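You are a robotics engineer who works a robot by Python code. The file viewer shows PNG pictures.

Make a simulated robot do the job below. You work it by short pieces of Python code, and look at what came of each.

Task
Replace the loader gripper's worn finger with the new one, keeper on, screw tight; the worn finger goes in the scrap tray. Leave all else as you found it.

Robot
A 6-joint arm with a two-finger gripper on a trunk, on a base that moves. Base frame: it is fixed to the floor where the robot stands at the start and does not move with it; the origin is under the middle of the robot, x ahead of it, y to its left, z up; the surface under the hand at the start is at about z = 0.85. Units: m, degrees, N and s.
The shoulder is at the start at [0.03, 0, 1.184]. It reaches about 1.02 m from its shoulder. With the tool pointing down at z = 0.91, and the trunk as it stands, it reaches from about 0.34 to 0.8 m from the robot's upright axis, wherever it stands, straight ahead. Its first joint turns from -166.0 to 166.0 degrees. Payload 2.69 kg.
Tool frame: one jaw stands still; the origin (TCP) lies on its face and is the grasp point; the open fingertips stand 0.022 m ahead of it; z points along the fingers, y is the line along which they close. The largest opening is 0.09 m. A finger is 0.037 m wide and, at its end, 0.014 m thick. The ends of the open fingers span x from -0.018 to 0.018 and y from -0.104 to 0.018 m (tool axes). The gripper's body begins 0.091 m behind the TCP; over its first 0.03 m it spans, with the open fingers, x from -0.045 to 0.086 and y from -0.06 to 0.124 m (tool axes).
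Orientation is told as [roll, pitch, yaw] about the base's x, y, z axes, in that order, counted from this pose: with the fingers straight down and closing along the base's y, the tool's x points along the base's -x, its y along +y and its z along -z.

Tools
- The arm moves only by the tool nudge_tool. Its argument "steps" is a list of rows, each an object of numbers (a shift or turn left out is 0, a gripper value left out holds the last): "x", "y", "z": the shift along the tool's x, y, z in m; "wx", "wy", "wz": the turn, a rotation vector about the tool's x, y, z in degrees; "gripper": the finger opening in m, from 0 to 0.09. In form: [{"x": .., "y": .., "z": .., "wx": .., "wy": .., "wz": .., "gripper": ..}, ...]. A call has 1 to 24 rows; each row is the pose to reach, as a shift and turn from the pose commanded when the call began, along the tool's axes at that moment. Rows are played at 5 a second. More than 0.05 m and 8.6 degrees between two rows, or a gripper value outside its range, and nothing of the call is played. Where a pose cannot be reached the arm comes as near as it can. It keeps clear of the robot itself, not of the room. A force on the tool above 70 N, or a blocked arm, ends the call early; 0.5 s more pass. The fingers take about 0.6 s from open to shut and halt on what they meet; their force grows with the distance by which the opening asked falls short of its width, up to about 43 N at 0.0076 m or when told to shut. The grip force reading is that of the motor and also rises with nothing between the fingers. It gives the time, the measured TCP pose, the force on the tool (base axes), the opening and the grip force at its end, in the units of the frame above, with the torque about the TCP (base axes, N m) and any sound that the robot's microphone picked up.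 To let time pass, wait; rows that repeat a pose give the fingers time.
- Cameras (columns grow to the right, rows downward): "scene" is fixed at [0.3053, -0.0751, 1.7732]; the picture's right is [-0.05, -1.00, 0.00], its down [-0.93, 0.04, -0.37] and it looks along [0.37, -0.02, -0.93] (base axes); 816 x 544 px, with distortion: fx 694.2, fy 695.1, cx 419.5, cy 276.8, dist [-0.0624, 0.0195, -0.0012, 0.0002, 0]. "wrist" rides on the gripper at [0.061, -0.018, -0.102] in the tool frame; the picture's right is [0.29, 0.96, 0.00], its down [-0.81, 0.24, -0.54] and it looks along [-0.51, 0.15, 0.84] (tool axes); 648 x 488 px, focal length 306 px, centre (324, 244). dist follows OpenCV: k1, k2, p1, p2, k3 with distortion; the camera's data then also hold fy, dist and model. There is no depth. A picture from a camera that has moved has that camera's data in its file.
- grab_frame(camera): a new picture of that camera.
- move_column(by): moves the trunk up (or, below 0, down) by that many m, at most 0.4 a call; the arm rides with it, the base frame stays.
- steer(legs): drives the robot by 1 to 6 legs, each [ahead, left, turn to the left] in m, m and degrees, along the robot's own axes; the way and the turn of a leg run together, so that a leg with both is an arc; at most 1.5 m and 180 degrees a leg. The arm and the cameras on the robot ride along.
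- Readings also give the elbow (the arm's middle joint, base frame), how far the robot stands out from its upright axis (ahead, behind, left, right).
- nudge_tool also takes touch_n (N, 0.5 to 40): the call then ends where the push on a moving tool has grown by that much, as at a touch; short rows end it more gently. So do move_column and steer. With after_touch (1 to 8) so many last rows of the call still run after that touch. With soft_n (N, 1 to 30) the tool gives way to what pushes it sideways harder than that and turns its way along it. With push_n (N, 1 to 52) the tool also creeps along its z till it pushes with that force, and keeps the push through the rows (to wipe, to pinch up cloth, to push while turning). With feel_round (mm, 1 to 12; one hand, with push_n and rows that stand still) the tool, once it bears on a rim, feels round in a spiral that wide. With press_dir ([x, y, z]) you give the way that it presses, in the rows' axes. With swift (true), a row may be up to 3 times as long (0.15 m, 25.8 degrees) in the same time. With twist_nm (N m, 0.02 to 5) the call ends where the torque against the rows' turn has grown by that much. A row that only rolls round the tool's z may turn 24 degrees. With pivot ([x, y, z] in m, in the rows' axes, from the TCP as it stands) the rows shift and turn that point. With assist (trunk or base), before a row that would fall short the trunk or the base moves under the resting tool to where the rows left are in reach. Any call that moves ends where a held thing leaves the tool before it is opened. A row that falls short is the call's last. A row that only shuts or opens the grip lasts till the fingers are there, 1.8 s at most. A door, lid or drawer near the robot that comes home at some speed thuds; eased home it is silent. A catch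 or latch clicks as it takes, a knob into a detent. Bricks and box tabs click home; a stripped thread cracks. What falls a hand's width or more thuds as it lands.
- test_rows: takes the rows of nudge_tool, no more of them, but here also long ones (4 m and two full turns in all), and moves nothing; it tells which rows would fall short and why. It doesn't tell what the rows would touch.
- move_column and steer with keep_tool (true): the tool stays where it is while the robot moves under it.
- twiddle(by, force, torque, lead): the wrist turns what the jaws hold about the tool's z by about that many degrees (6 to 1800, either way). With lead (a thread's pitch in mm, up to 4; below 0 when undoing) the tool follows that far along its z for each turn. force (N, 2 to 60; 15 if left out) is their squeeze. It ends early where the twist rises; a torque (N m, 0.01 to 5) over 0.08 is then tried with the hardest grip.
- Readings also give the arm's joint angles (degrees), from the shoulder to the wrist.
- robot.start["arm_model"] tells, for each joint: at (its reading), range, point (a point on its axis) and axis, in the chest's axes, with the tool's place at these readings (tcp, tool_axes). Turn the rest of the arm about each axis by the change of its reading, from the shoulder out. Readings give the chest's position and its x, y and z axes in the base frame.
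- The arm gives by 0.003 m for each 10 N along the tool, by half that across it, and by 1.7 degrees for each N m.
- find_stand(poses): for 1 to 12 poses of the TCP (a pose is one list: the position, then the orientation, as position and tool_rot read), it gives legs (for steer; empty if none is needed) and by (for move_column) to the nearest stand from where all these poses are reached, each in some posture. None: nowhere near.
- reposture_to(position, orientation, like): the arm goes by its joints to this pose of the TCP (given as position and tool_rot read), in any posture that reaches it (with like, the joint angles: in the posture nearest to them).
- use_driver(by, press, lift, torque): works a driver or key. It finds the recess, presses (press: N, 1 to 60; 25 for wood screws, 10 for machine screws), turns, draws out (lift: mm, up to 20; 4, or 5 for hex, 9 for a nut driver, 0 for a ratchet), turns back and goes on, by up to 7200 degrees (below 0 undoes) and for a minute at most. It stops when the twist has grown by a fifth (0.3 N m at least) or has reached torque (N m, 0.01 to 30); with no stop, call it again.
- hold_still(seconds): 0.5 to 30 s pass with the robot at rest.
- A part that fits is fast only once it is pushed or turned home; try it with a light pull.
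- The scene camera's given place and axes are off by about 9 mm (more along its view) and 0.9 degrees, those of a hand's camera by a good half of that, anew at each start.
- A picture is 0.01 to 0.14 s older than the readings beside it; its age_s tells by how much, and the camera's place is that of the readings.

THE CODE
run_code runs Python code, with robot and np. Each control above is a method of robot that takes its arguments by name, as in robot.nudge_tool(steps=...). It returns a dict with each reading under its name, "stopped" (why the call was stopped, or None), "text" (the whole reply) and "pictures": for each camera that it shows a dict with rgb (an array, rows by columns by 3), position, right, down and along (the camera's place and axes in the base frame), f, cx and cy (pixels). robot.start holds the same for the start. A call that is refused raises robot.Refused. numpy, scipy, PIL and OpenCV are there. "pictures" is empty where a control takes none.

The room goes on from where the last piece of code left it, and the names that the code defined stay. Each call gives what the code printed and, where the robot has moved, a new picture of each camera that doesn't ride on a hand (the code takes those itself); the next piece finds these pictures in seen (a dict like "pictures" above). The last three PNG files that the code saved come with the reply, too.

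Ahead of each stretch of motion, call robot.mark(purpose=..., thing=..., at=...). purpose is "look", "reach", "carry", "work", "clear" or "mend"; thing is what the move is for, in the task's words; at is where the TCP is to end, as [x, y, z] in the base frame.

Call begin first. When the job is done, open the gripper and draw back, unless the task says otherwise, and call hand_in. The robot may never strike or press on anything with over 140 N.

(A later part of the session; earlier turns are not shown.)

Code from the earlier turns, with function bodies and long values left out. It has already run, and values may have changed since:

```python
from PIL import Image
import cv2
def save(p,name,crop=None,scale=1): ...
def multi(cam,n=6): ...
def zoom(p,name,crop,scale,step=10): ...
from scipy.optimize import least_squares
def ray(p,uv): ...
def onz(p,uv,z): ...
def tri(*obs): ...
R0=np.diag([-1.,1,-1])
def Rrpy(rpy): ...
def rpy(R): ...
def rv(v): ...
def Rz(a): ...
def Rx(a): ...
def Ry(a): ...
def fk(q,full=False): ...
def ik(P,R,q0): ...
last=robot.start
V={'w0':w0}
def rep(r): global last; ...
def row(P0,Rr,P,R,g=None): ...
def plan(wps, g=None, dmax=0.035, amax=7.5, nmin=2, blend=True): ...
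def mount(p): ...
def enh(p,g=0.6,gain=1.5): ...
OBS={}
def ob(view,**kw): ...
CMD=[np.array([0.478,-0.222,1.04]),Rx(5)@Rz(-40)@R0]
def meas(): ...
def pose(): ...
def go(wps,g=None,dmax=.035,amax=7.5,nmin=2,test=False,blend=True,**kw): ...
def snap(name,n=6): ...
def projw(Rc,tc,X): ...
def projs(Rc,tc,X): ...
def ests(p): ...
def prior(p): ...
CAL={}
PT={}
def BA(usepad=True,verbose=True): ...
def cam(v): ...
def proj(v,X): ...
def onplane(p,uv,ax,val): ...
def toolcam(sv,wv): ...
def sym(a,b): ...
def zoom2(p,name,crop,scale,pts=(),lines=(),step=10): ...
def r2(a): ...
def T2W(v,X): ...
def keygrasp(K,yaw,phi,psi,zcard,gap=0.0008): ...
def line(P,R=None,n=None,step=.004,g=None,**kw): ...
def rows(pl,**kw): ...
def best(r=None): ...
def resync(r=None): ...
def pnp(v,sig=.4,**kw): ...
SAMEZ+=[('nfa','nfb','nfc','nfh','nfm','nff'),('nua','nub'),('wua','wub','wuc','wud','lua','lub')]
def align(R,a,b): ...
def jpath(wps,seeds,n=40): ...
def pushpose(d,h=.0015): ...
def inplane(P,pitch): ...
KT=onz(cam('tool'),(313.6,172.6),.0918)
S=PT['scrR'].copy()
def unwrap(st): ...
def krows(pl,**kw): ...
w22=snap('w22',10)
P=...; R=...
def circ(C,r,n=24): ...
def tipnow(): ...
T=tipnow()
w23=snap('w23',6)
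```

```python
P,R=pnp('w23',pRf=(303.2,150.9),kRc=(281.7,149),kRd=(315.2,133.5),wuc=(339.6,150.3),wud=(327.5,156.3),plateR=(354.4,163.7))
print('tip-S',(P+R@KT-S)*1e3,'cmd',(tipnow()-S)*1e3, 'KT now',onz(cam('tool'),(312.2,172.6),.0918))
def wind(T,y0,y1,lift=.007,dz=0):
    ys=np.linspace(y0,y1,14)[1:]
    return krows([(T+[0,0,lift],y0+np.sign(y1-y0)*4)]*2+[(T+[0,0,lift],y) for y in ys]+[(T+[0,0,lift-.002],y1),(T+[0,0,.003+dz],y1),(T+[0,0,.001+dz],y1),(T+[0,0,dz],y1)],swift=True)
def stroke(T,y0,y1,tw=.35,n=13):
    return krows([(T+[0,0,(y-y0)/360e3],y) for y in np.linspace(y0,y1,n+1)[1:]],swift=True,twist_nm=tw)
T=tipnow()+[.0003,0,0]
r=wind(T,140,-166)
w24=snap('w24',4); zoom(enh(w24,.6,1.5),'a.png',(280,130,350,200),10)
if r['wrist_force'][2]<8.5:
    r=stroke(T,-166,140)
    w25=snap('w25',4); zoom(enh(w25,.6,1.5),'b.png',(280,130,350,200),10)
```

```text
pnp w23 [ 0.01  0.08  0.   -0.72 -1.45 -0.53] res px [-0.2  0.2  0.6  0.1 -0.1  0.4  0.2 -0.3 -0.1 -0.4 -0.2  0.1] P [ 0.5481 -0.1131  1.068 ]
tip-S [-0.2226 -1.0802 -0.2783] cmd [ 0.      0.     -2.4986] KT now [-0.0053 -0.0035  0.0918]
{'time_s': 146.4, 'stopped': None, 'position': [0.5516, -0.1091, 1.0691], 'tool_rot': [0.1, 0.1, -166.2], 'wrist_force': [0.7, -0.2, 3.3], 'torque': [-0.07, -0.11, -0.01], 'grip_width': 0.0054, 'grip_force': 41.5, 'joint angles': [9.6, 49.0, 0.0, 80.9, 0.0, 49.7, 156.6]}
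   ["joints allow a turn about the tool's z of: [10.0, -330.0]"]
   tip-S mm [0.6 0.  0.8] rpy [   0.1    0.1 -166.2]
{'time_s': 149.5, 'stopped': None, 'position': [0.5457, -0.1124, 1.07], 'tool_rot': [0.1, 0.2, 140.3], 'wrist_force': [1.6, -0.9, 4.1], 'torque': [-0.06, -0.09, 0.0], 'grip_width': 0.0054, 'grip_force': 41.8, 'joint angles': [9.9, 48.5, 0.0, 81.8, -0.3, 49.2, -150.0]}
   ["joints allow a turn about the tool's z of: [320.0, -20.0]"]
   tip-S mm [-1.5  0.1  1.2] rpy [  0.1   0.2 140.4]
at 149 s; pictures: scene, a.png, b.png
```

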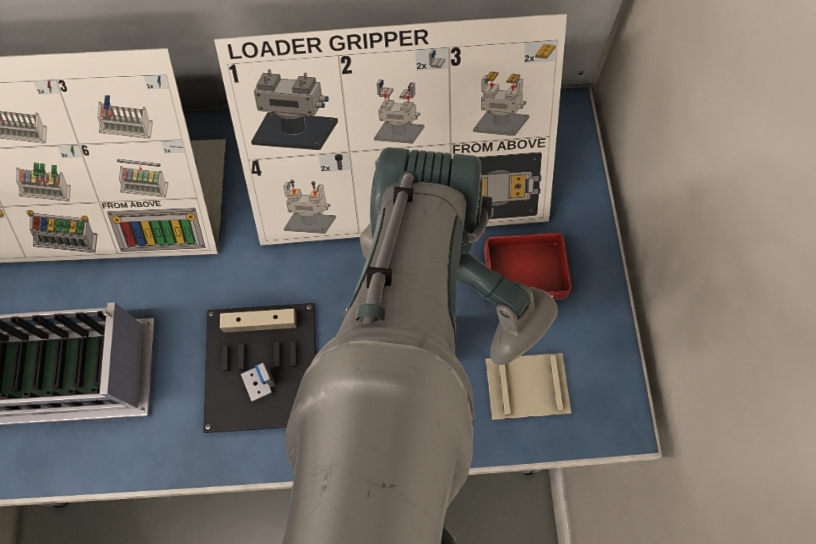

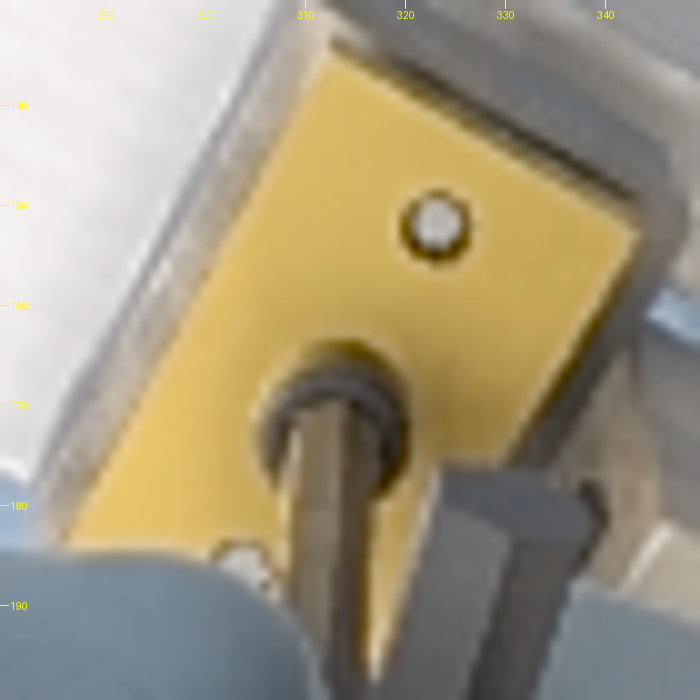

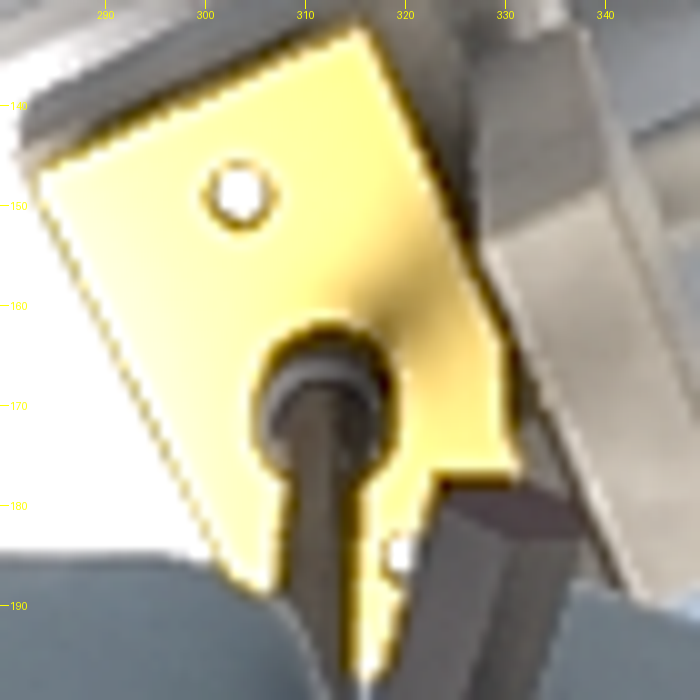

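```python
def flat(r):
    rr=meas()[1]@KT; Fz=r['wrist_force'][2]; t=r['torque']
    F=np.array([(t[1]+rr[0]*Fz)/rr[2],(rr[1]*Fz-t[0])/rr[2]])
    return .75*F+.25*np.array(r['wrist_force'][:2])
def strip(ps,name,crop=(285,140,345,200),sc=5):
    ims=[enh(p,.6,1.4)['rgb'][crop[1]:crop[3],crop[0]:crop[2]] for p in ps]
    if len(ims)%2: ims.append(ims[0]*0)
    im=Image.fromarray(np.vstack([np.hstack(ims[0::2]),np.hstack(ims[1::2])])); im.resize((im.width*sc,im.height*sc),Image.BICUBIC).save(name)
ps=[]
for i in range(4):
    F=flat(last); T=tipnow()+np.r_[np.clip(F*.00035,-.0005,.0005),0]; print('--- F',F.round(1),'T',(T-S)*1e3)
    r=wind(T,140,-166); ps.append(multi('wrist',3))
    if r['wrist_force'][2]>7.5 or r['stopped']: break
    r=stroke(T,-166,140); ps.append(multi('wrist',3))
    if r['wrist_force'][2]<1.8 or r['stopped']: break
strip(ps,'a.png')
```

```text
--- F [ 1.2 -0.9] T [ 0.7206 -0.3081 -1.6486]
{'time_s': 153.4, 'stopped': None, 'position': [0.5503, -0.1087, 1.0686], 'tool_rot': [-0.2, 0.0, -166.1], 'wrist_force': [-1.4, -0.4, 2.9], 'torque': [-0.03, 0.05, 0.03], 'grip_width': 0.0054, 'grip_force': 41.4, 'joint angles': [9.7, 49.1, 0.0, 80.7, 0.1, 50.1, 156.3]}
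   ["joints allow a turn about the tool's z of: [10.0, -330.0]"]
   tip-S mm [-1.  -0.   0.6] rpy [  -0.1    0.  -166.1]
{'time_s': 156.6, 'stopped': None, 'position': [0.547, -0.1126, 1.0711], 'tool_rot': [-0.2, 0.2, 140.2], 'wrist_force': [0.5, 1.2, 5.1], 'torque': [0.06, -0.11, 0.0], 'grip_width': 0.0047, 'grip_force': 41.4, 'joint angles': [10.0, 48.5, 0.0, 81.7, 0.1, 49.3, -150.3]}
   ["joints allow a turn about the tool's z of: [320.0, -20.0]"]
   tip-S mm [-0.6 -0.4  2.6] rpy [ -0.2   0.2 140.2]
--- F [1.1 0.6] T [ 1.1032 -0.1089 -0.7986]
{'time_s': 160.6, 'stopped': None, 'position': [0.5511, -0.1069, 1.0696], 'tool_rot': [0.3, 0.0, -165.7], 'wrist_force': [-1.1, -0.3, 5.0], 'torque': [-0.07, 0.11, 0.05], 'grip_width': 0.0052, 'grip_force': 41.0, 'joint angles': [9.4, 49.0, 0.0, 80.7, -0.4, 50.0, 156.6]}
   ["joints allow a turn about the tool's z of: [10.0, -330.0]"]
   tip-S mm [0.1 1.  1.5] rpy [   0.4   -0.  -165.7]
{'time_s': 163.6, 'stopped': None, 'position': [0.5494, -0.111, 1.0701], 'tool_rot': [0.1, 0.1, 140.1], 'wrist_force': [-1.0, -0.1, 7.2], 'torque': [0.04, 0.13, 0.0], 'grip_width': 0.0052, 'grip_force': 41.1, 'joint angles': [9.9, 48.8, 0.0, 81.0, -0.1, 50.1, -149.9]}
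   ["joints allow a turn about the tool's z of: [320.0, -20.0]"]
   tip-S mm [0.8 0.9 2.5] rpy [  0.2   0.1 140.1]
--- F [-1.2  0. ] T [ 0.687  -0.1071  0.0514]
{'time_s': 167.7, 'stopped': None, 'position': [0.5503, -0.1077, 1.0707], 'tool_rot': [0.1, 0.3, -166.3], 'wrist_force': [-0.5, -0.1, 2.3], 'torque': [-0.04, -0.01, 0.04], 'grip_width': 0.0052, 'grip_force': 41.2, 'joint angles': [9.6, 48.8, 0.0, 81.0, 0.0, 49.7, 156.7]}
   ["joints allow a turn about the tool's z of: [10.0, -330.0]"]
   tip-S mm [-0.2  0.3  2.4] rpy [   0.2    0.3 -166.3]
{'time_s': 170.9, 'stopped': None, 'position': [0.5476, -0.1125, 1.0718], 'tool_rot': [-0.1, 0.1, 140.2], 'wrist_force': [-0.1, 0.3, 1.6], 'torque': [0.07, -0.09, 0.03], 'grip_width': 0.0048, 'grip_force': 41.4, 'joint angles': [10.0, 48.4, 0.0, 81.7, 0.0, 49.5, -150.2]}
   ["joints allow a turn about the tool's z of: [320.0, -20.0]"]
   tip-S mm [0.5 0.2 3.6] rpy [ -0.    0.2 140.2]
at 171 s; pictures: scene, a.png
```

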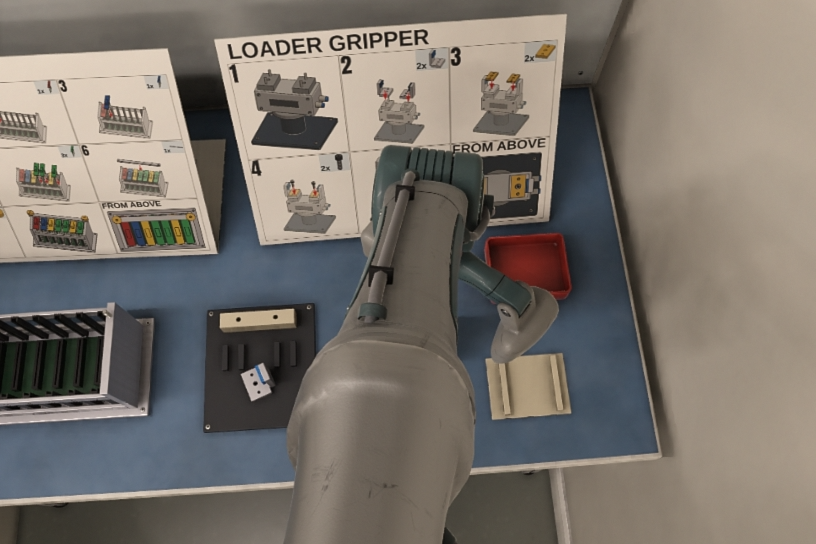

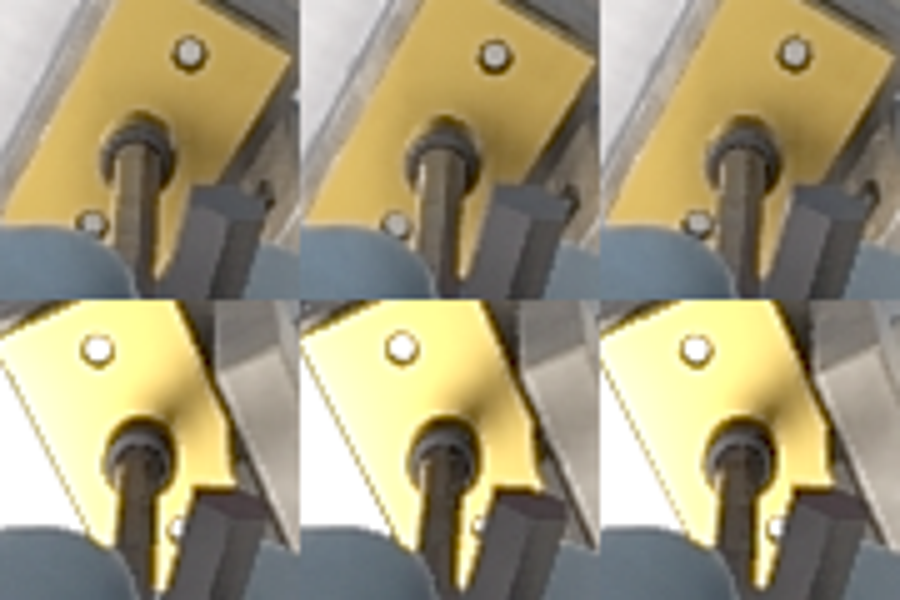

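```python
ps=[]
for i in range(2):
    F=flat(last); T=tipnow()+np.r_[np.clip(F*.0002,-.0003,.0003),-.0007 if i==0 else 0]; print('--- F',F.round(1),'T',(T-S)*1e3)
    r=wind(T,140,-166); ps.append(multi('wrist',3))
    if r['wrist_force'][2]>9.5 or r['stopped']: break
    r=stroke(T,-166,140); ps.append(multi('wrist',3))
    if r['wrist_force'][2]<1.8 or r['stopped']: break
strip(ps,'a.png',sc=7)
```

```text
--- F [0.7 0.6] T [0.834  0.0084 0.2014]
{'time_s': 175.0, 'stopped': None, 'position': [0.5513, -0.1091, 1.0704], 'tool_rot': [-0.2, 0.0, -166.3], 'wrist_force': [0.1, 0.1, 3.1], 'torque': [0.01, 0.08, -0.02], 'grip_width': 0.0049, 'grip_force': 40.9, 'joint angles': [9.7, 49.0, 0.0, 80.5, 0.2, 50.3, 156.5]}
   ["joints allow a turn about the tool's z of: [10.0, -330.0]"]
   tip-S mm [ 0.2 -0.1  3. ] rpy [  -0.1    0.  -166.2]
{'time_s': 178.0, 'stopped': None, 'position': [0.5472, -0.1107, 1.07], 'tool_rot': [0.0, -0.1, 140.1], 'wrist_force': [-0.1, -0.3, 1.7], 'torque': [0.02, -0.01, -0.01], 'grip_width': 0.0049, 'grip_force': 40.7, 'joint angles': [9.9, 48.6, 0.0, 81.3, -0.2, 49.9, -150.0]}
   ["joints allow a turn about the tool's z of: [320.0, -20.0]"]
   tip-S mm [0.1 1.  2.2] rpy [  0.1  -0.  140.1]
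at 178 s; pictures: scene, a.png
```

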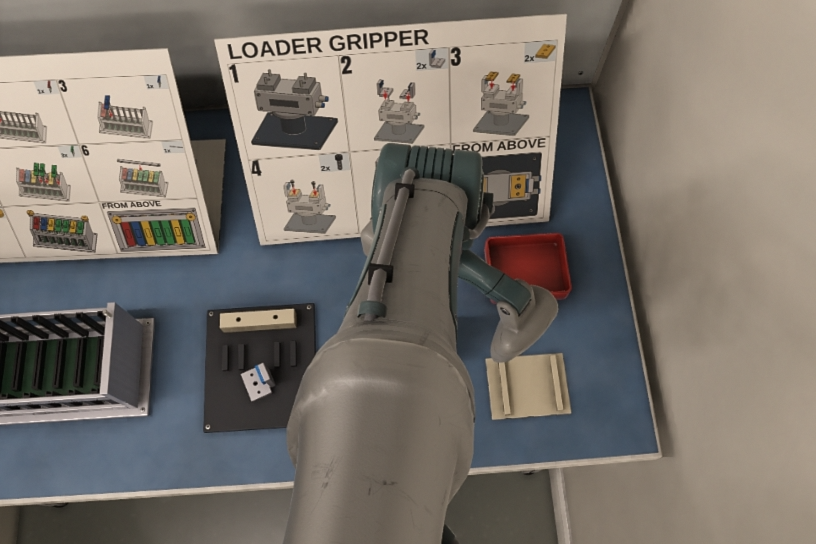

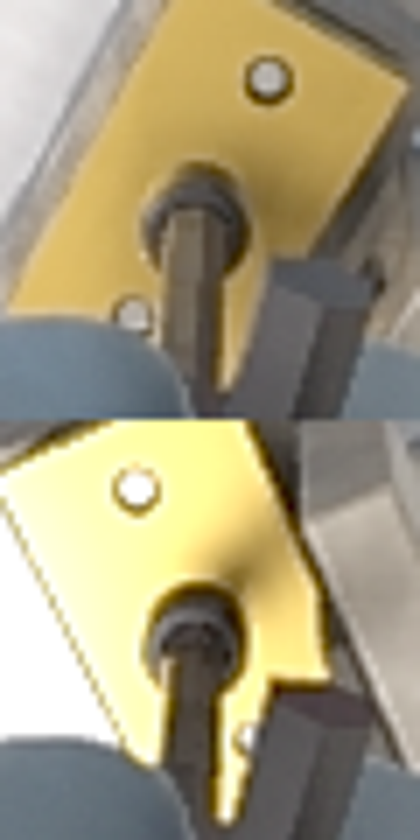

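```python
def gray(p): return cv2.cvtColor(p['rgb'],cv2.COLOR_RGB2GRAY).astype(np.float32)
STATIC=['c1','c2','c3','c4','plateR','plateL','plateRf','plateLf','matR','matL','matRf','matLf','hL','hR','b1','b2','b3','b4','kLa','kLc','kLd','pLn','pLf','kRa','kRb','kRc','kRd','pRn','pRf','nfa','nfh','r1a','r1b','r1c','r1d']
def auto(v,names=None,thr=.86,show=False):
    p=V[v]; CAL['T'][v]=prior(p); G=gray(p); names=names or STATIC
    for it in range(2):
        c=cam(v); ob_={}
        for k in names:
            X=PT[k]
            if (X-c['position'])@c['along']<.03: continue
            u=proj(v,X)[0]; h=7; sr=7 if it==0 else 3
            if not(h+sr+1<u[0]<647-h-sr-1 and h+sr+1<u[1]<487-h-sr-1): continue
            ui=np.round(u).astype(int); fr=u-ui
            gx,gy=np.meshgrid(np.arange(-h,h+1)+u[0],np.arange(-h,h+1)+u[1])
            d=((gx.ravel()-324)/306.5)[:,None]*c['right']+((gy.ravel()-244)/306.5)[:,None]*c['down']+c['along']
            W=c['position']+d*((X[2]-c['position'][2])/d[:,2])[:,None]; bestm=None
            for (rv_,kk),uv in OBS.items():
                if kk!=k or rv_=='s' or rv_==v: continue
                q=proj(rv_,W).astype(np.float32)
                t=cv2.remap(V[rv_].setdefault('g',gray(V[rv_])),q[:,0].reshape(gx.shape),q[:,1].reshape(gx.shape),cv2.INTER_CUBIC)
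                m=cv2.matchTemplate(G[ui[1]-h-sr:ui[1]+h+sr+1,ui[0]-h-sr:ui[0]+h+sr+1],t,cv2.TM_CCOEFF_NORMED)
                j,i=np.unravel_index(m.argmax(),m.shape)
                if 0<i<2*sr and 0<j<2*sr and m[j,i]>thr and (bestm is None or m[j,i]>bestm[0]):
                    sub=lambda a,b,c_:.5*(a-c_)/(a-2*b+c_)
                    bestm=(m[j,i],ui+[i-sr+sub(*m[j,i-1:i+2]),j-sr+sub(*m[j-1:j+2,i])])
            if bestm: ob_[k]=bestm[1]
        if not ob_: print('auto: no points'); return CAL['T'][v]
        P0,R0_=prior(p); X=np.array([PT[k] for k in ob_]); uv=np.array(list(ob_.values()))
        def f(x):
            R=rv(x[:3])@R0_; P=P0+x[3:]/1e3
            return np.r_[((projw(R@CAL['Rm'],P+R@CAL['tm'],X)-uv)/.3).ravel(),x[:3]/.1,x[3:]/.8]
        s=least_squares(f,np.zeros(6)); s=least_squares(f,s.x,loss='cauchy',f_scale=2); CAL['T'][v]=(P0+s.x[3:]/1e3,rv(s.x[:3])@R0_)
    e=np.abs(s.fun[:-6].reshape(-1,2)*.3).max(1)
    print('auto',v,len(ob_),'pts med %.2f'%np.median(e),'bad',[k for k,x in zip(ob_,e) if x>1],s.x.round(2),'P',CAL['T'][v][0],list(ob_) if show else '')
    return CAL['T'][v]
w26=snap('w26')
for v in ('w22','w23','w24','w25','w26'):
    P,R=auto(v); print('   tip-S',((P+R@KT-S)*1e3).round(2))
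```

```text
auto w22 4 pts med 0.16 bad [] [ 0.02 -0.05 -0.13  0.87  0.27  0.54] P [ 0.5501 -0.1022  1.0674] 
   tip-S [ 0.37  0.45 -0.87]
auto w23 20 pts med 0.12 bad [] [-0.    0.05 -0.06 -0.69 -1.21  0.32] P [ 0.5482 -0.1129  1.0688] 
   tip-S [-0.13 -0.85  0.57]
auto w24 10 pts med 0.22 bad [] [-0.   -0.01 -0.06  0.17 -0.34 -0.34] P [ 0.5523 -0.1086  1.0687] 
   tip-S [ 0.78 -0.29  0.46]
auto w25 21 pts med 0.21 bad [] [-0.02 -0.01 -0.02  0.59 -0.6   0.04] P [ 0.5473 -0.1123  1.0695] 
   tip-S [-0.92 -0.52  1.2 ]
auto w26 22 pts med 0.17 bad [] [-0.09  0.08  0.01 -0.18 -1.32  0.92] P [ 0.5484 -0.1125  1.0714] 
   tip-S [-0.2  -0.51  3.11]
at 178 s; pictures: none, as the robot has not moved
```

```python
T=tipnow()+[0,0,-.0008]
r=wind(T,140,-166); w27=snap('w27'); P,R=auto('w27'); print('   tip-S',((P+R@KT-S)*1e3).round(2))
if r['wrist_force'][2]<9.5:
    r=krows([(T+[0,0,(y+166)/360e3*.3],y) for y in np.linspace(-166,140,14)[1:]],swift=True,twist_nm=.35)
    w28=snap('w28'); P,R=auto('w28'); print('   tip-S',((P+R@KT-S)*1e3).round(2))
c=cam('w7'); ux=PT['pRf']-PT['pRn']; print('loader yaw',np.degrees(np.arctan2(ux[1],ux[0])),np.degrees(np.arctan2(*(PT['scrR']-PT['scrL'])[[0,1]]*[1,-1])),np.degrees(np.arctan2(*(PT['plateR']-PT['plateL'])[[0,1]]*[1,-1])))
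def vert(c,uv,X):
    o,d=ray(c,uv); t=((np.array(X)[:2]-o[:2])@d[:2])/(d[:2]@d[:2]); return o+d*t
a=vert(c,(522.3,141),PT['kRa']); b=vert(c,(575,108.6),PT['kRb']); print('keeper bottom',a,b); zf=(a[2]+b[2])/2
fb=onz(c,(578.3,104.3),zf); fa=onz(c,(512.5,145),zf); print('foot top',fa,fb); f0=vert(c,(565.5,96.8),fb); print('foot bottom',f0,onz(c,(503.2,136.3),f0[2]))
jb=onz(c,(567,95.3),f0[2]); print('jaw',jb,vert(c,(552,87.7),jb))
print('upright bottom',vert(c,(492.8,159),PT['wua']),'worn pad',[onplane(c,uv,0,.536) for uv in [(569.5,192.5),(549,175.5)]])
c=cam('w1'); a=vert(c,(599.3,140),PT['kLa']); print('L keeper bottom',a); fl=onz(c,(595.7,139.6),a[2]); print('L foot',fl,vert(c,(585,137.5),fl))
c=cam('w19'); print('L pad',[onz(c,uv,.9979) for uv in [(438.3,173.6),(433,173.5),(420.3,208.3),(427.7,209.3)]])
```

```text
{'time_s': 182.0, 'stopped': None, 'position': [0.5516, -0.1077, 1.0701], 'tool_rot': [0.3, -0.1, -165.9], 'wrist_force': [0.2, -0.6, 2.3], 'torque': [-0.03, 0.08, -0.01], 'grip_width': 0.0049, 'grip_force': 41.3, 'joint angles': [9.4, 49.0, 0.0, 80.5, -0.4, 50.3, 156.7]}
   ["joints allow a turn about the tool's z of: [10.0, -330.0]"]
   tip-S mm [0.5 0.7 2.2] rpy [   0.3   -0.1 -165.9]
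auto w27 10 pts med 0.14 bad [] [-0.03  0.01 -0.    0.16 -0.66  0.88] P [ 0.5523 -0.1078  1.0713] 
   tip-S [ 0.6  -0.01  3.04]
{'time_s': 185.1, 'stopped': None, 'position': [0.5474, -0.1099, 1.0708], 'tool_rot': [0.1, 0.2, 140.2], 'wrist_force': [0.0, 0.1, 3.3], 'torque': [-0.07, 0.03, 0.0], 'grip_width': 0.0049, 'grip_force': 41.4, 'joint angles': [9.9, 48.6, 0.0, 81.3, -0.1, 49.8, -150.0]}
   ["joints allow a turn about the tool's z of: [320.0, -20.0]"]
   tip-S mm [0.6 1.5 2.1] rpy [  0.    0.2 140.2]
auto w28 22 pts med 0.16 bad [] [-0.    0.15 -0.05 -0.63 -1.42  0.95] P [ 0.5482 -0.112   1.0713] 
   tip-S [-0.23  0.04  3.02]
loader yaw 1.0855539098994509 0.5729088780522102 0.8452790608751213
keeper bottom [ 0.5276 -0.1185  0.9663] [ 0.5272 -0.0962  0.9668]
foot top [ 0.5262 -0.1228  0.9665] [ 0.5263 -0.0947  0.9665]
foot bottom [ 0.5261 -0.0944  0.9585] [ 0.5261 -0.1225  0.9585]
jaw [ 0.5259 -0.0938  0.9585] [ 0.5259 -0.0938  0.9487]
upright bottom [ 0.5352 -0.1299  0.9587] worn pad [array([ 0.536 , -0.1195,  0.9969]), array([ 0.536 , -0.1194,  0.9844])]
L keeper bottom [ 0.5267 -0.0587  0.9669]
L foot [ 0.5255 -0.0608  0.9669] [ 0.5258 -0.061   0.9595]
L pad [array([ 0.5335, -0.0319,  0.9979]), array([ 0.5338, -0.0351,  0.9979]), array([ 0.5571, -0.0361,  0.9979]), array([ 0.5572, -0.0312,  0.9979])]
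at 185 s; pictures: scene
```

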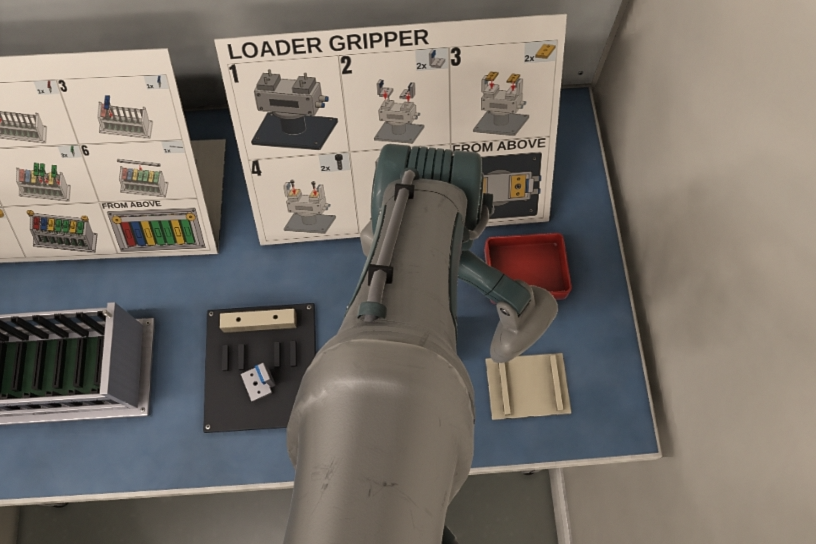

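```python
P,R=CAL['T']['w28']; print(P-CMD[0])
CMD[0]=np.r_[P[:2]*.5+CMD[0][:2]*.5-[.0003,0],P[2]-.0003*3]
HL=PT['hL'].copy(); HR=PT['hR'].copy()
Rpk=Rz(20)@R0
robot.mark(purpose='carry',thing='hex key',at=(HL-[0,0,.018]-Rpk@KT).tolist())
P0_,R0c=pose()
go([(P0_+[0,0,.045],R0c),(np.array([.585,.03,1.03])-Rz(70)@R0@KT,Rz(70)@R0),(HL+[0,0,.05]-Rpk@KT,Rpk),(HL+[0,0,.012]-Rpk@KT,Rpk)],dmax=.028,amax=8)
w29=snap('w29'); P,R=auto('w29',show=True); print('tip-H',(P+R@KT-HL)*1e3)
save(w29,'a.png',scale=2); zoom2(enh(w29,.8,1.1),'b.png',(280,130,360,210),12,pts=[proj('w29',HL)[0],proj('tool',KT)[0]])
s29=multi('scene',4); zoom(s29,'c.png',(340,295,460,400),8)
```

```text
[-0.001   0.0002  0.0025]
{'time_s': 190.1, 'stopped': None, 'position': [0.5971, 0.1328, 0.9793], 'tool_rot': [0.0, -0.2, 20.0], 'wrist_force': [1.0, 1.0, 0.0], 'torque': [0.04, 0.01, 0.03], 'grip_width': 0.0049, 'grip_force': 41.3, 'joint angles': [-10.9, 63.5, 0.0, 66.0, 0.1, 50.1, -9.2]}
   ["joints allow a turn about the tool's z of: [180.0, -160.0]"]
   meas-cmd mm [-0.4 -1.9 -1. ] deg [ 0.07 -0.19 -0.  ]
auto w29 4 pts med 0.21 bad [] [ 0.03  0.01 -0.11 -0.14  0.58  0.35] P [0.5976 0.1333 0.9801] ['hR', 'b1', 'b3', 'b4']
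tip-H [ 0.3511 -1.2389 11.8386]
at 190 s; pictures: scene, a.png, b.png, c.png
```

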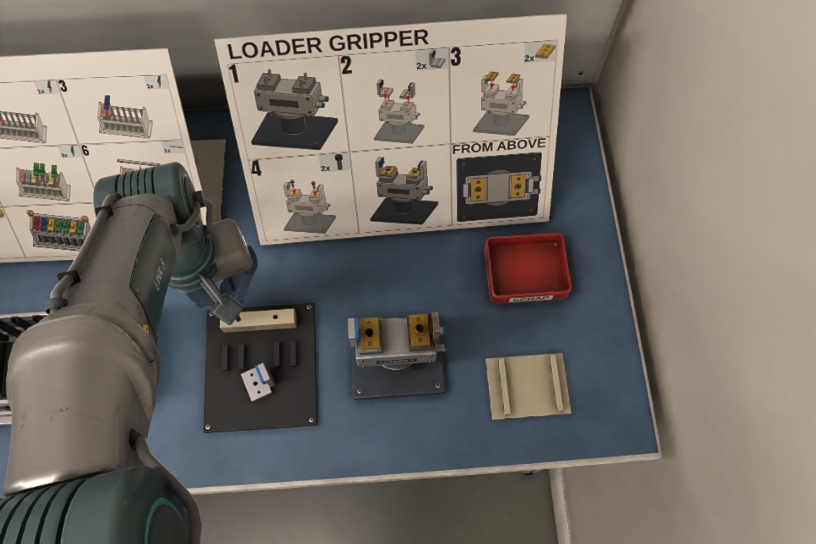

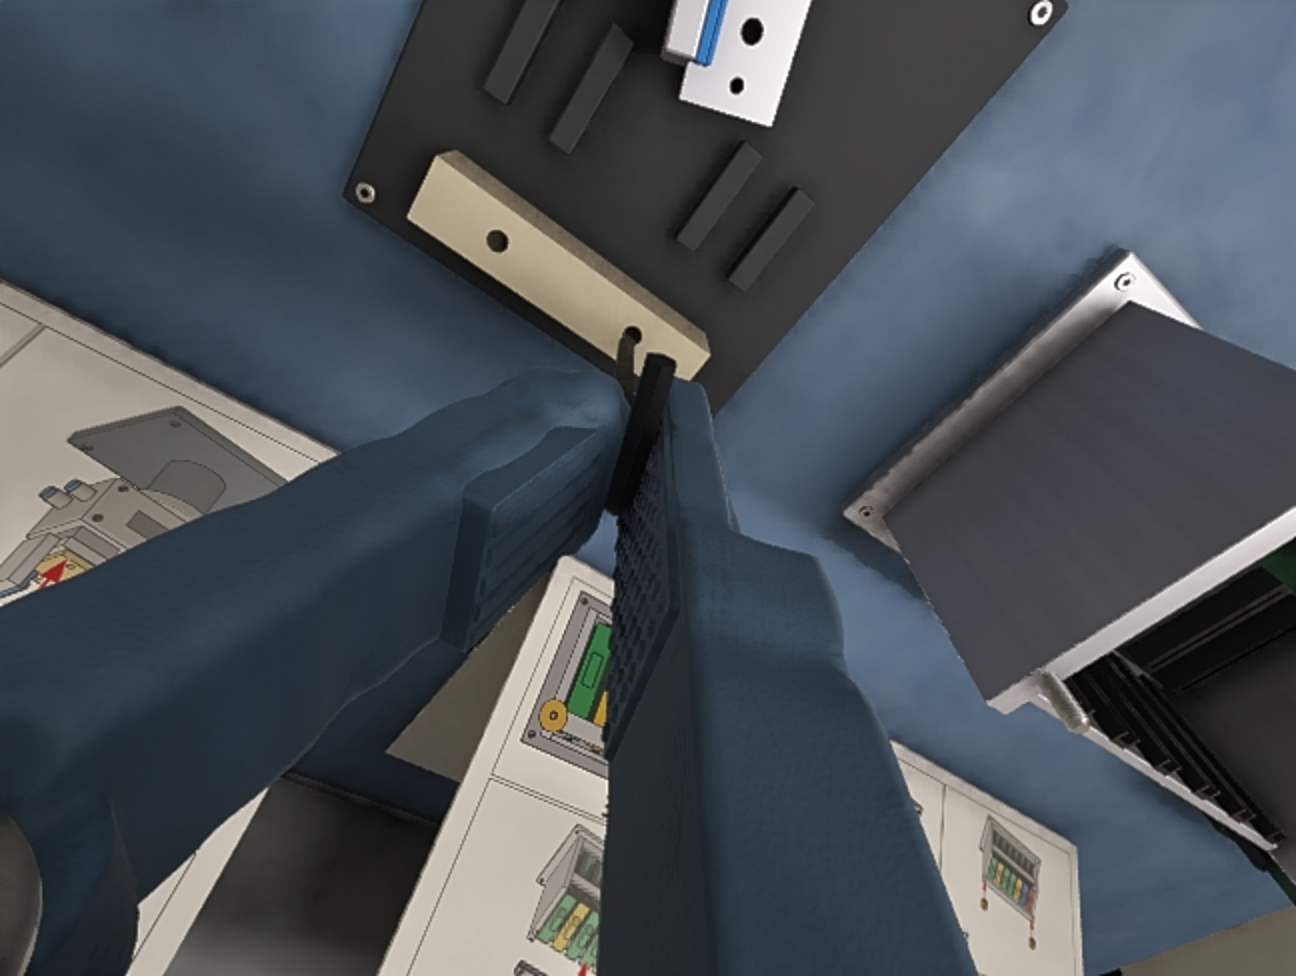

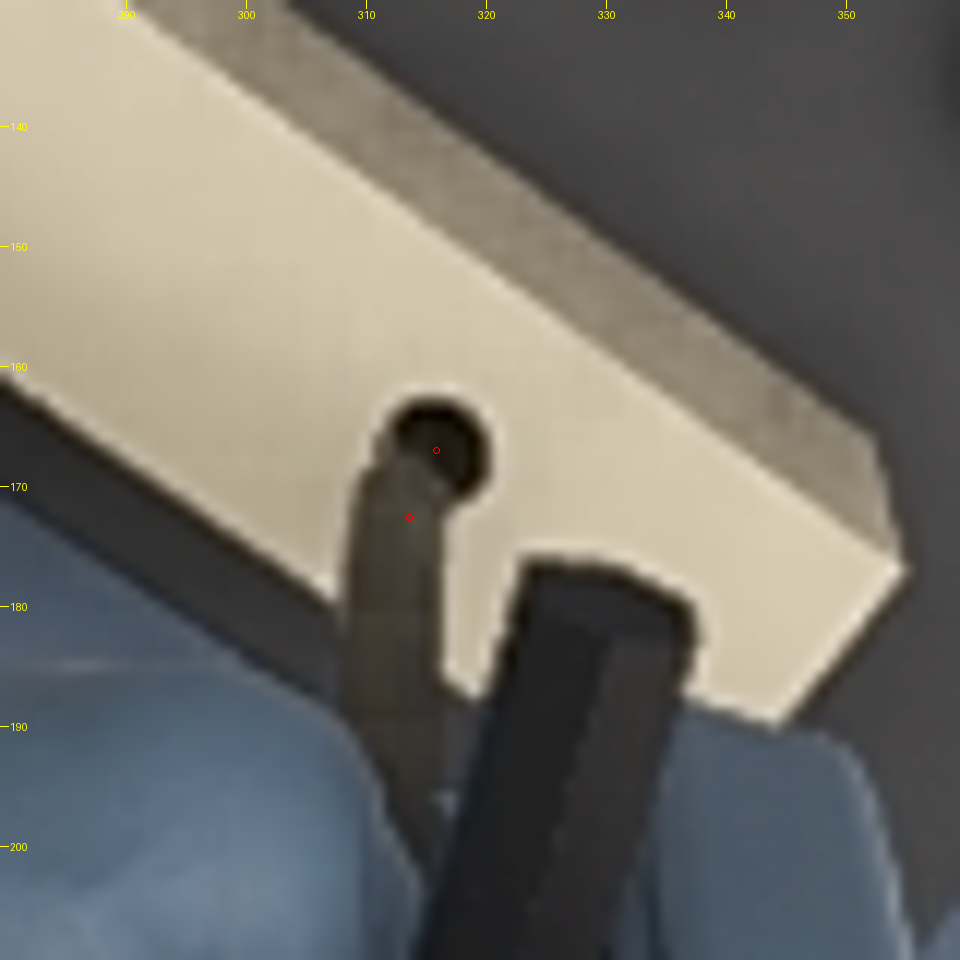

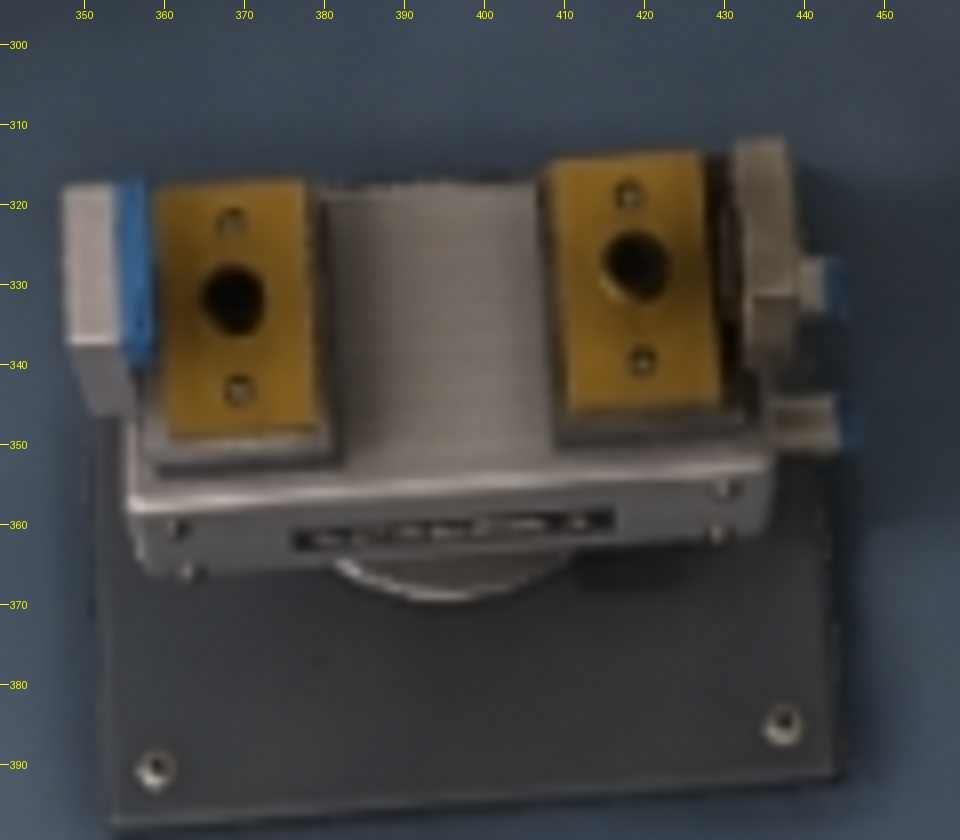

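```python
c=cam('w29'); b=onz(c,(443,259),.856); print('rack',b,vert(c,(495,352),b))
KT=onz(cam('tool'),(312.7,171.5),.0918); print(KT)
Hm=onz(c,(315.7,167.2),HL[2]); print(Hm-HL)
CMD[:]=[P+R@KT-Rpk@KT,Rpk]
r=rows([(Hm+[0,0,d]-Rpk@KT,Rpk) for d in (.007,.003,.001,-.001,-.004,-.008,-.012,-.015,-.017,-.019,-.021,-.023,-.025)],touch_n=3.5)
w30=snap('w30'); P,R=auto('w30',show=True); print('tip-H',(P+R@KT-HL)*1e3)
zoom(enh(w30,.8,1.1),'b.png',(280,130,360,210),12)
zoom(enh(w29,.8,1.0),'a.png',(170,0,420,150),6)
```

```text
rack [0.6093 0.2751 0.856 ] [0.6095 0.275  0.953 ]
[-0.0045 -0.0034  0.0918]
[ 0.0002 -0.0001  0.    ]
{'time_s': 191.5, 'stopped': "stopped in row 4: the force on the tool changed by as much as was asked; the commanded pose now lies on the row's line, as far along as the tool got", 'position': [0.5982, 0.1361, 0.9691], 'tool_rot': [-0.1, -0.2, 20.0], 'wrist_force': [-0.9, -0.4, -0.6], 'torque': [0.0, 0.03, 0.01], 'grip_width': 0.0049, 'grip_force': 41.9, 'joint angles': [-11.2, 64.5, 0.0, 65.5, 0.1, 49.6, -8.9]}
   ["joints allow a turn about the tool's z of: [180.0, -160.0]", "stopped in row 4: the force on the tool changed by as much as was asked; the commanded pose now lies on the row's line, as far along as the tool got"]
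   meas-target mm [ 0.1  0.3 25.8] deg [ 0.09 -0.14  0.03]
auto w30 5 pts med 0.19 bad [] [ 0.03  0.03 -0.06 -0.61  0.32  1.02] P [0.5975 0.1362 0.9701] ['matRf', 'hR', 'b1', 'b3', 'b4']
tip-H [-0.1349  0.7759  1.8157]
at 192 s; pictures: scene, b.png, a.png
```

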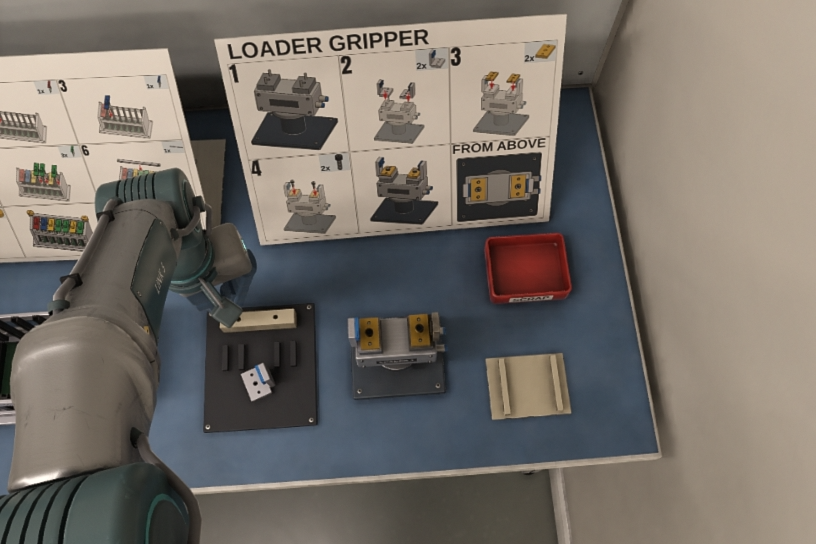

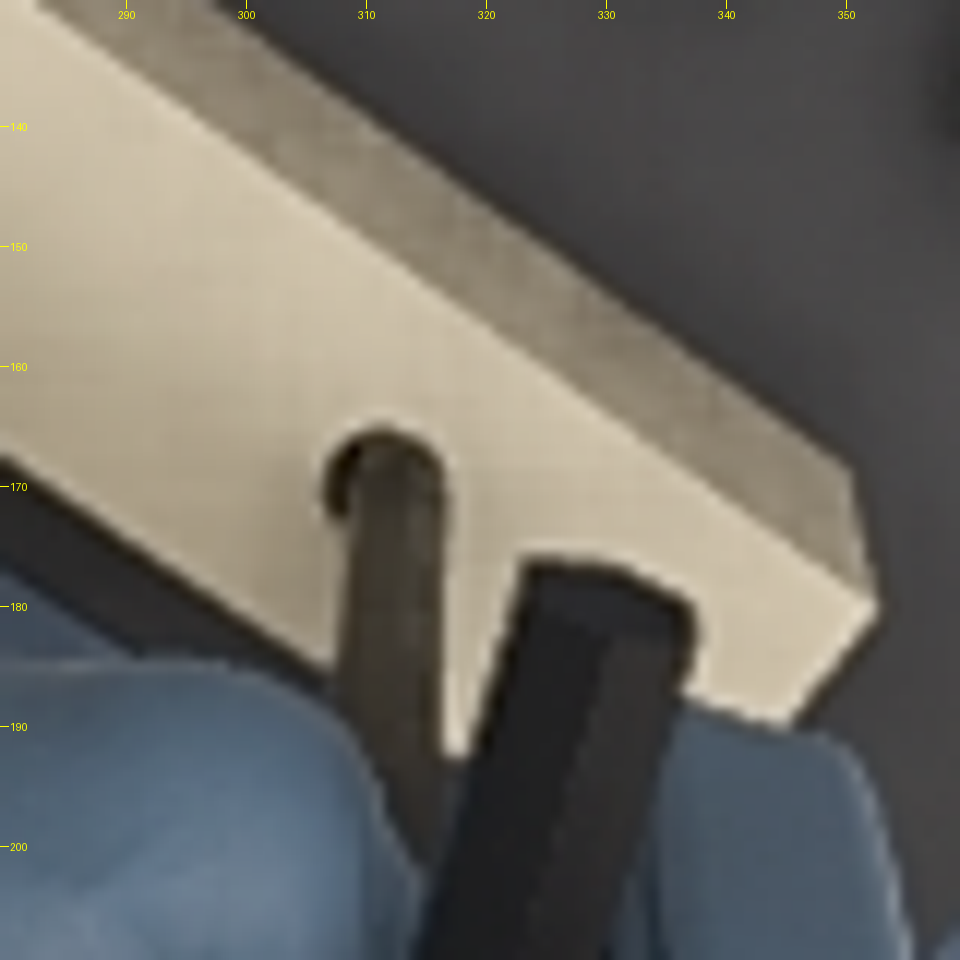

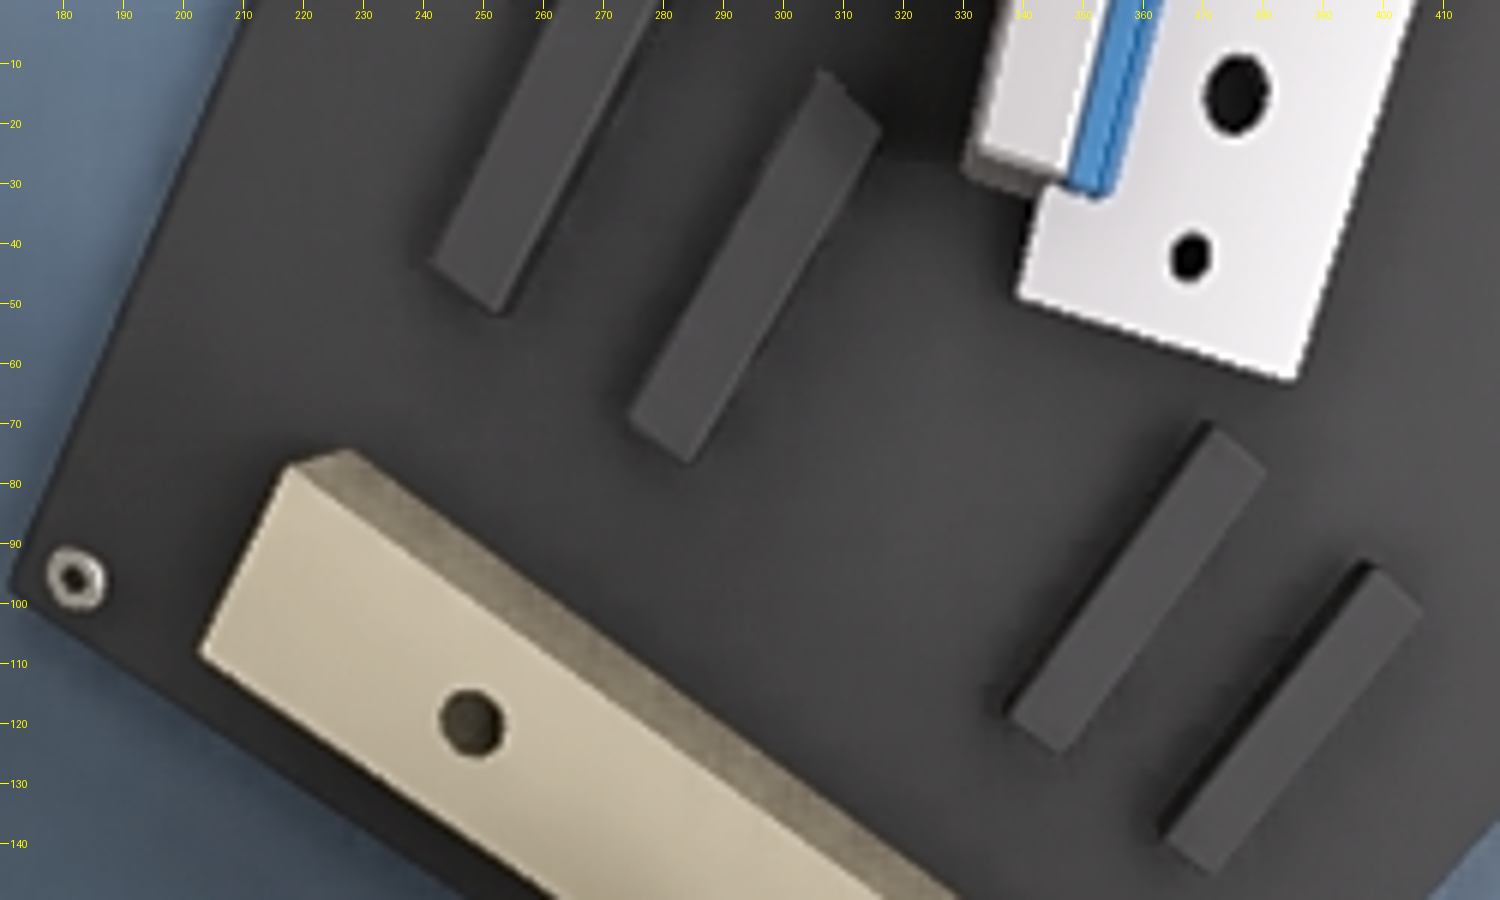

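```python
KT=onz(cam('tool'),(312.7,171.5),.0927)
Hm=onz(cam('w30'),(311.6,170.2),HL[2]); print((P+R@KT-Hm)*1e3)
CMD[:]=[P+R@KT-Rpk@KT,Rpk]
r=rows([(Hm+[0,0,d]-Rpk@KT,Rpk) for d in (.001,.0005,-.001,-.004,-.008,-.012,-.015,-.017,-.019,-.021,-.023,-.025)],touch_n=4)
w31=snap('w31'); P,R=auto('w31',show=True); print('tip-H',(P+R@KT-HL)*1e3)
zoom(enh(w31,.8,1.1),'b.png',(280,130,360,210),12)
```

```text
[-0.0055  0.8799  0.9165]
{'time_s': 194.6, 'stopped': "stopped in row 12: the force on the tool changed by as much as was asked; the commanded pose now lies on the row's line, as far along as the tool got", 'position': [0.5954, 0.1345, 0.948], 'tool_rot': [0.0, -0.2, 20.0], 'wrist_force': [-0.6, 0.2, 1.5], 'torque': [0.05, -0.02, 0.0], 'grip_width': 0.0049, 'grip_force': 41.6, 'joint angles': [-11.0, 66.7, 0.0, 64.8, 0.2, 48.1, -9.2]}
   ["joints allow a turn about the tool's z of: [180.0, -160.0]", "stopped in row 12: the force on the tool changed by as much as was asked; the commanded pose now lies on the row's line, as far along as the tool got"]
   meas-target mm [-1.4 -1.1  2.8] deg [ 0.14 -0.17  0.06]
auto w31 5 pts med 0.20 bad ['b1'] [ 0.03  0.   -0.1   1.03 -0.19  0.17] P [0.5973 0.1342 0.9471] ['matRf', 'hR', 'b1', 'b3', 'b4']
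tip-H [  0.0871  -1.0014 -22.0244]
at 195 s; pictures: scene, b.png
```

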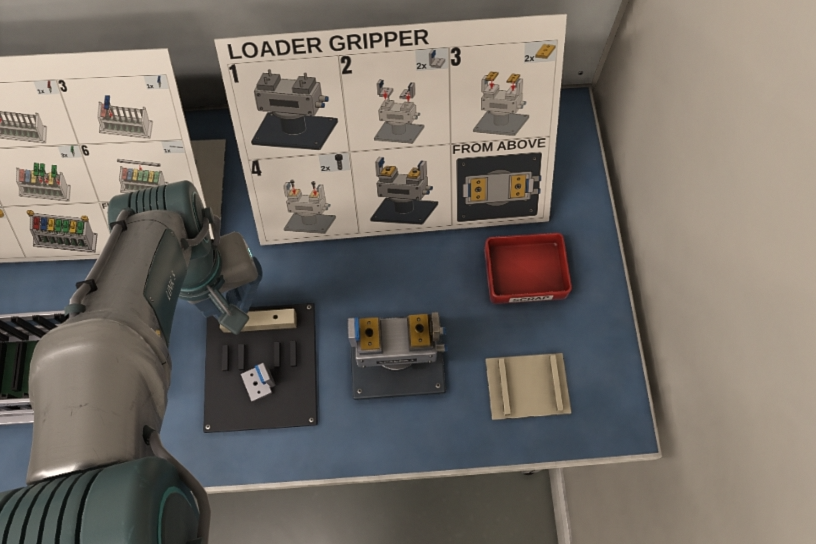

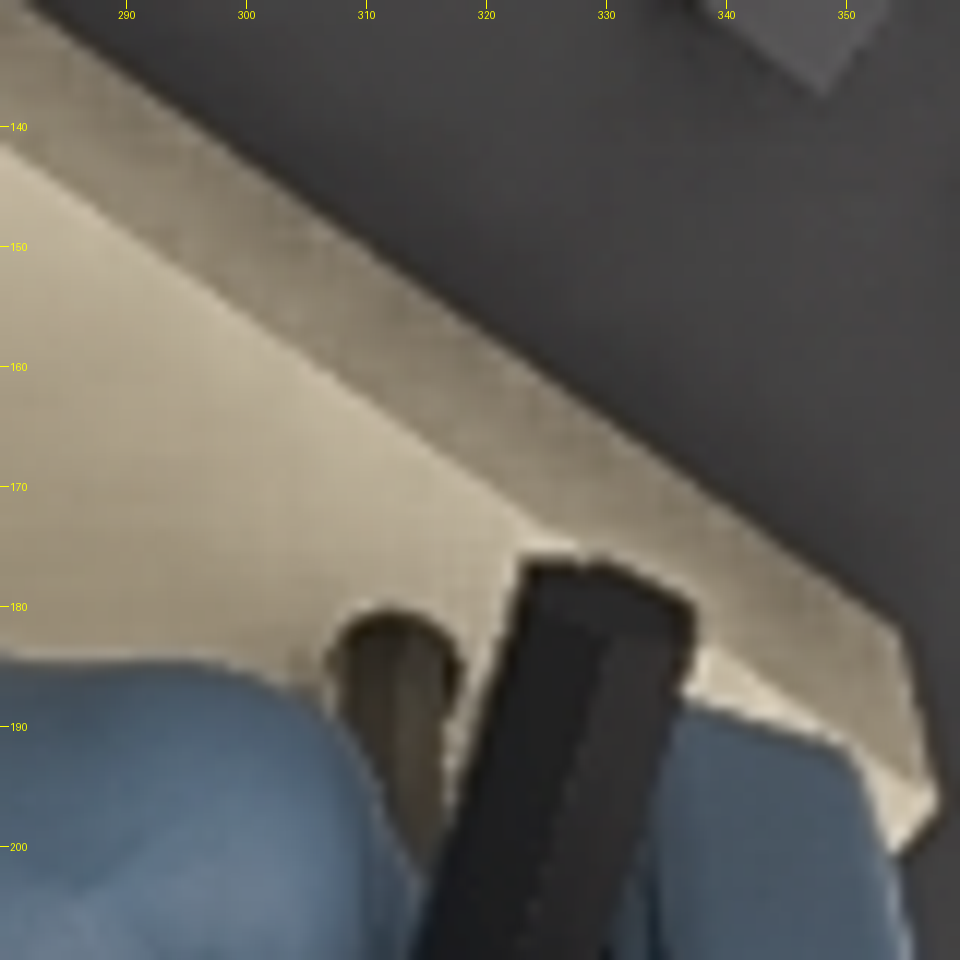

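```python
Ppark=P.copy(); CMD[:]=[P.copy(),Rpk]
robot.mark(purpose='clear',thing='hex key',at=(P+[0,0,.05]).tolist())
yp=Rpk[:,1]
rows([(P,Rpk,.018),(P+yp*.003+[0,0,.004],Rpk,.018),(P+yp*.005+[0,0,.02],Rpk,.018),(P+yp*.005+[0,0,.04],Rpk,.018)])
w32=snap('w32'); P,R=auto('w32',show=True)
zoom(enh(w32,.7,1.3),'b.png',(260,110,380,230),8)
ob('w29',nfm=(375.6,15.2),nff=(367.9,42.3),nfc=(385.4,63),nfd=(338.7,48.7),nub=(332.7,24.3),hR=(248.1,120),hL=(315.7,167.2),b3=(202.4,108),b4=(217.3,76.8),b1=(355.3,177),matRf=(181.8,96))
SAMEZ[7]=SAMEZ[7]+('nfd',)
BA(verbose=False)
for k in ('c2','scrR','pRn','pRf','kRa','kRb','kRc','kRd','hR','hL','nfh','nfm','nff','nfa','nfb','nfc','nfd','nua','nub'): print(k,PT[k])
```

```text
{'time_s': 196.1, 'stopped': None, 'position': [0.5954, 0.14, 0.987], 'tool_rot': [0.0, -0.2, 20.0], 'wrist_force': [-0.3, -0.4, 0.4], 'torque': [0.02, -0.01, -0.01], 'grip_width': 0.018, 'grip_force': 0.1, 'joint angles': [-11.5, 62.6, 0.0, 66.5, 0.1, 50.4, -8.7]}
   ["joints allow a turn about the tool's z of: [180.0, -160.0]"]
   meas-target mm [-0.1  0.9 -0.4] deg [ 0.12 -0.17  0.05]
auto w32 5 pts med 0.12 bad [] [-0.01  0.02 -0.   -0.53 -0.1   0.8 ] P [0.595  0.1397 0.9875] ['hR', 'b1', 'b2', 'b3', 'b4']
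c2 [ 0.4536 -0.1985  0.8512]
scrR [ 0.5463 -0.1071  0.9764]
pRn [ 0.5336 -0.1074  0.9709]
pRf [ 0.5596 -0.1069  0.9709]
kRa [ 0.5276 -0.1186  0.971 ]
kRb [ 0.5273 -0.0964  0.9709]
kRc [ 0.5657 -0.0957  0.9708]
kRd [ 0.566  -0.118   0.9709]
hR [0.6041 0.0836 0.8764]
hL [0.6033 0.1337 0.8764]
nfh [0.5055 0.1072 0.8621]
nfm [0.5177 0.1121 0.8621]
nff [0.5297 0.117  0.8621]
nfa [0.4938 0.1168 0.8621]
nfb [0.5047 0.09   0.8621]
nfc [0.5312 0.1322 0.8621]
nfd [0.5423 0.1054 0.8621]
nua [0.5151 0.0866 0.8937]
nub [0.5371 0.0958 0.8937]
at 196 s; pictures: scene, b.png
```

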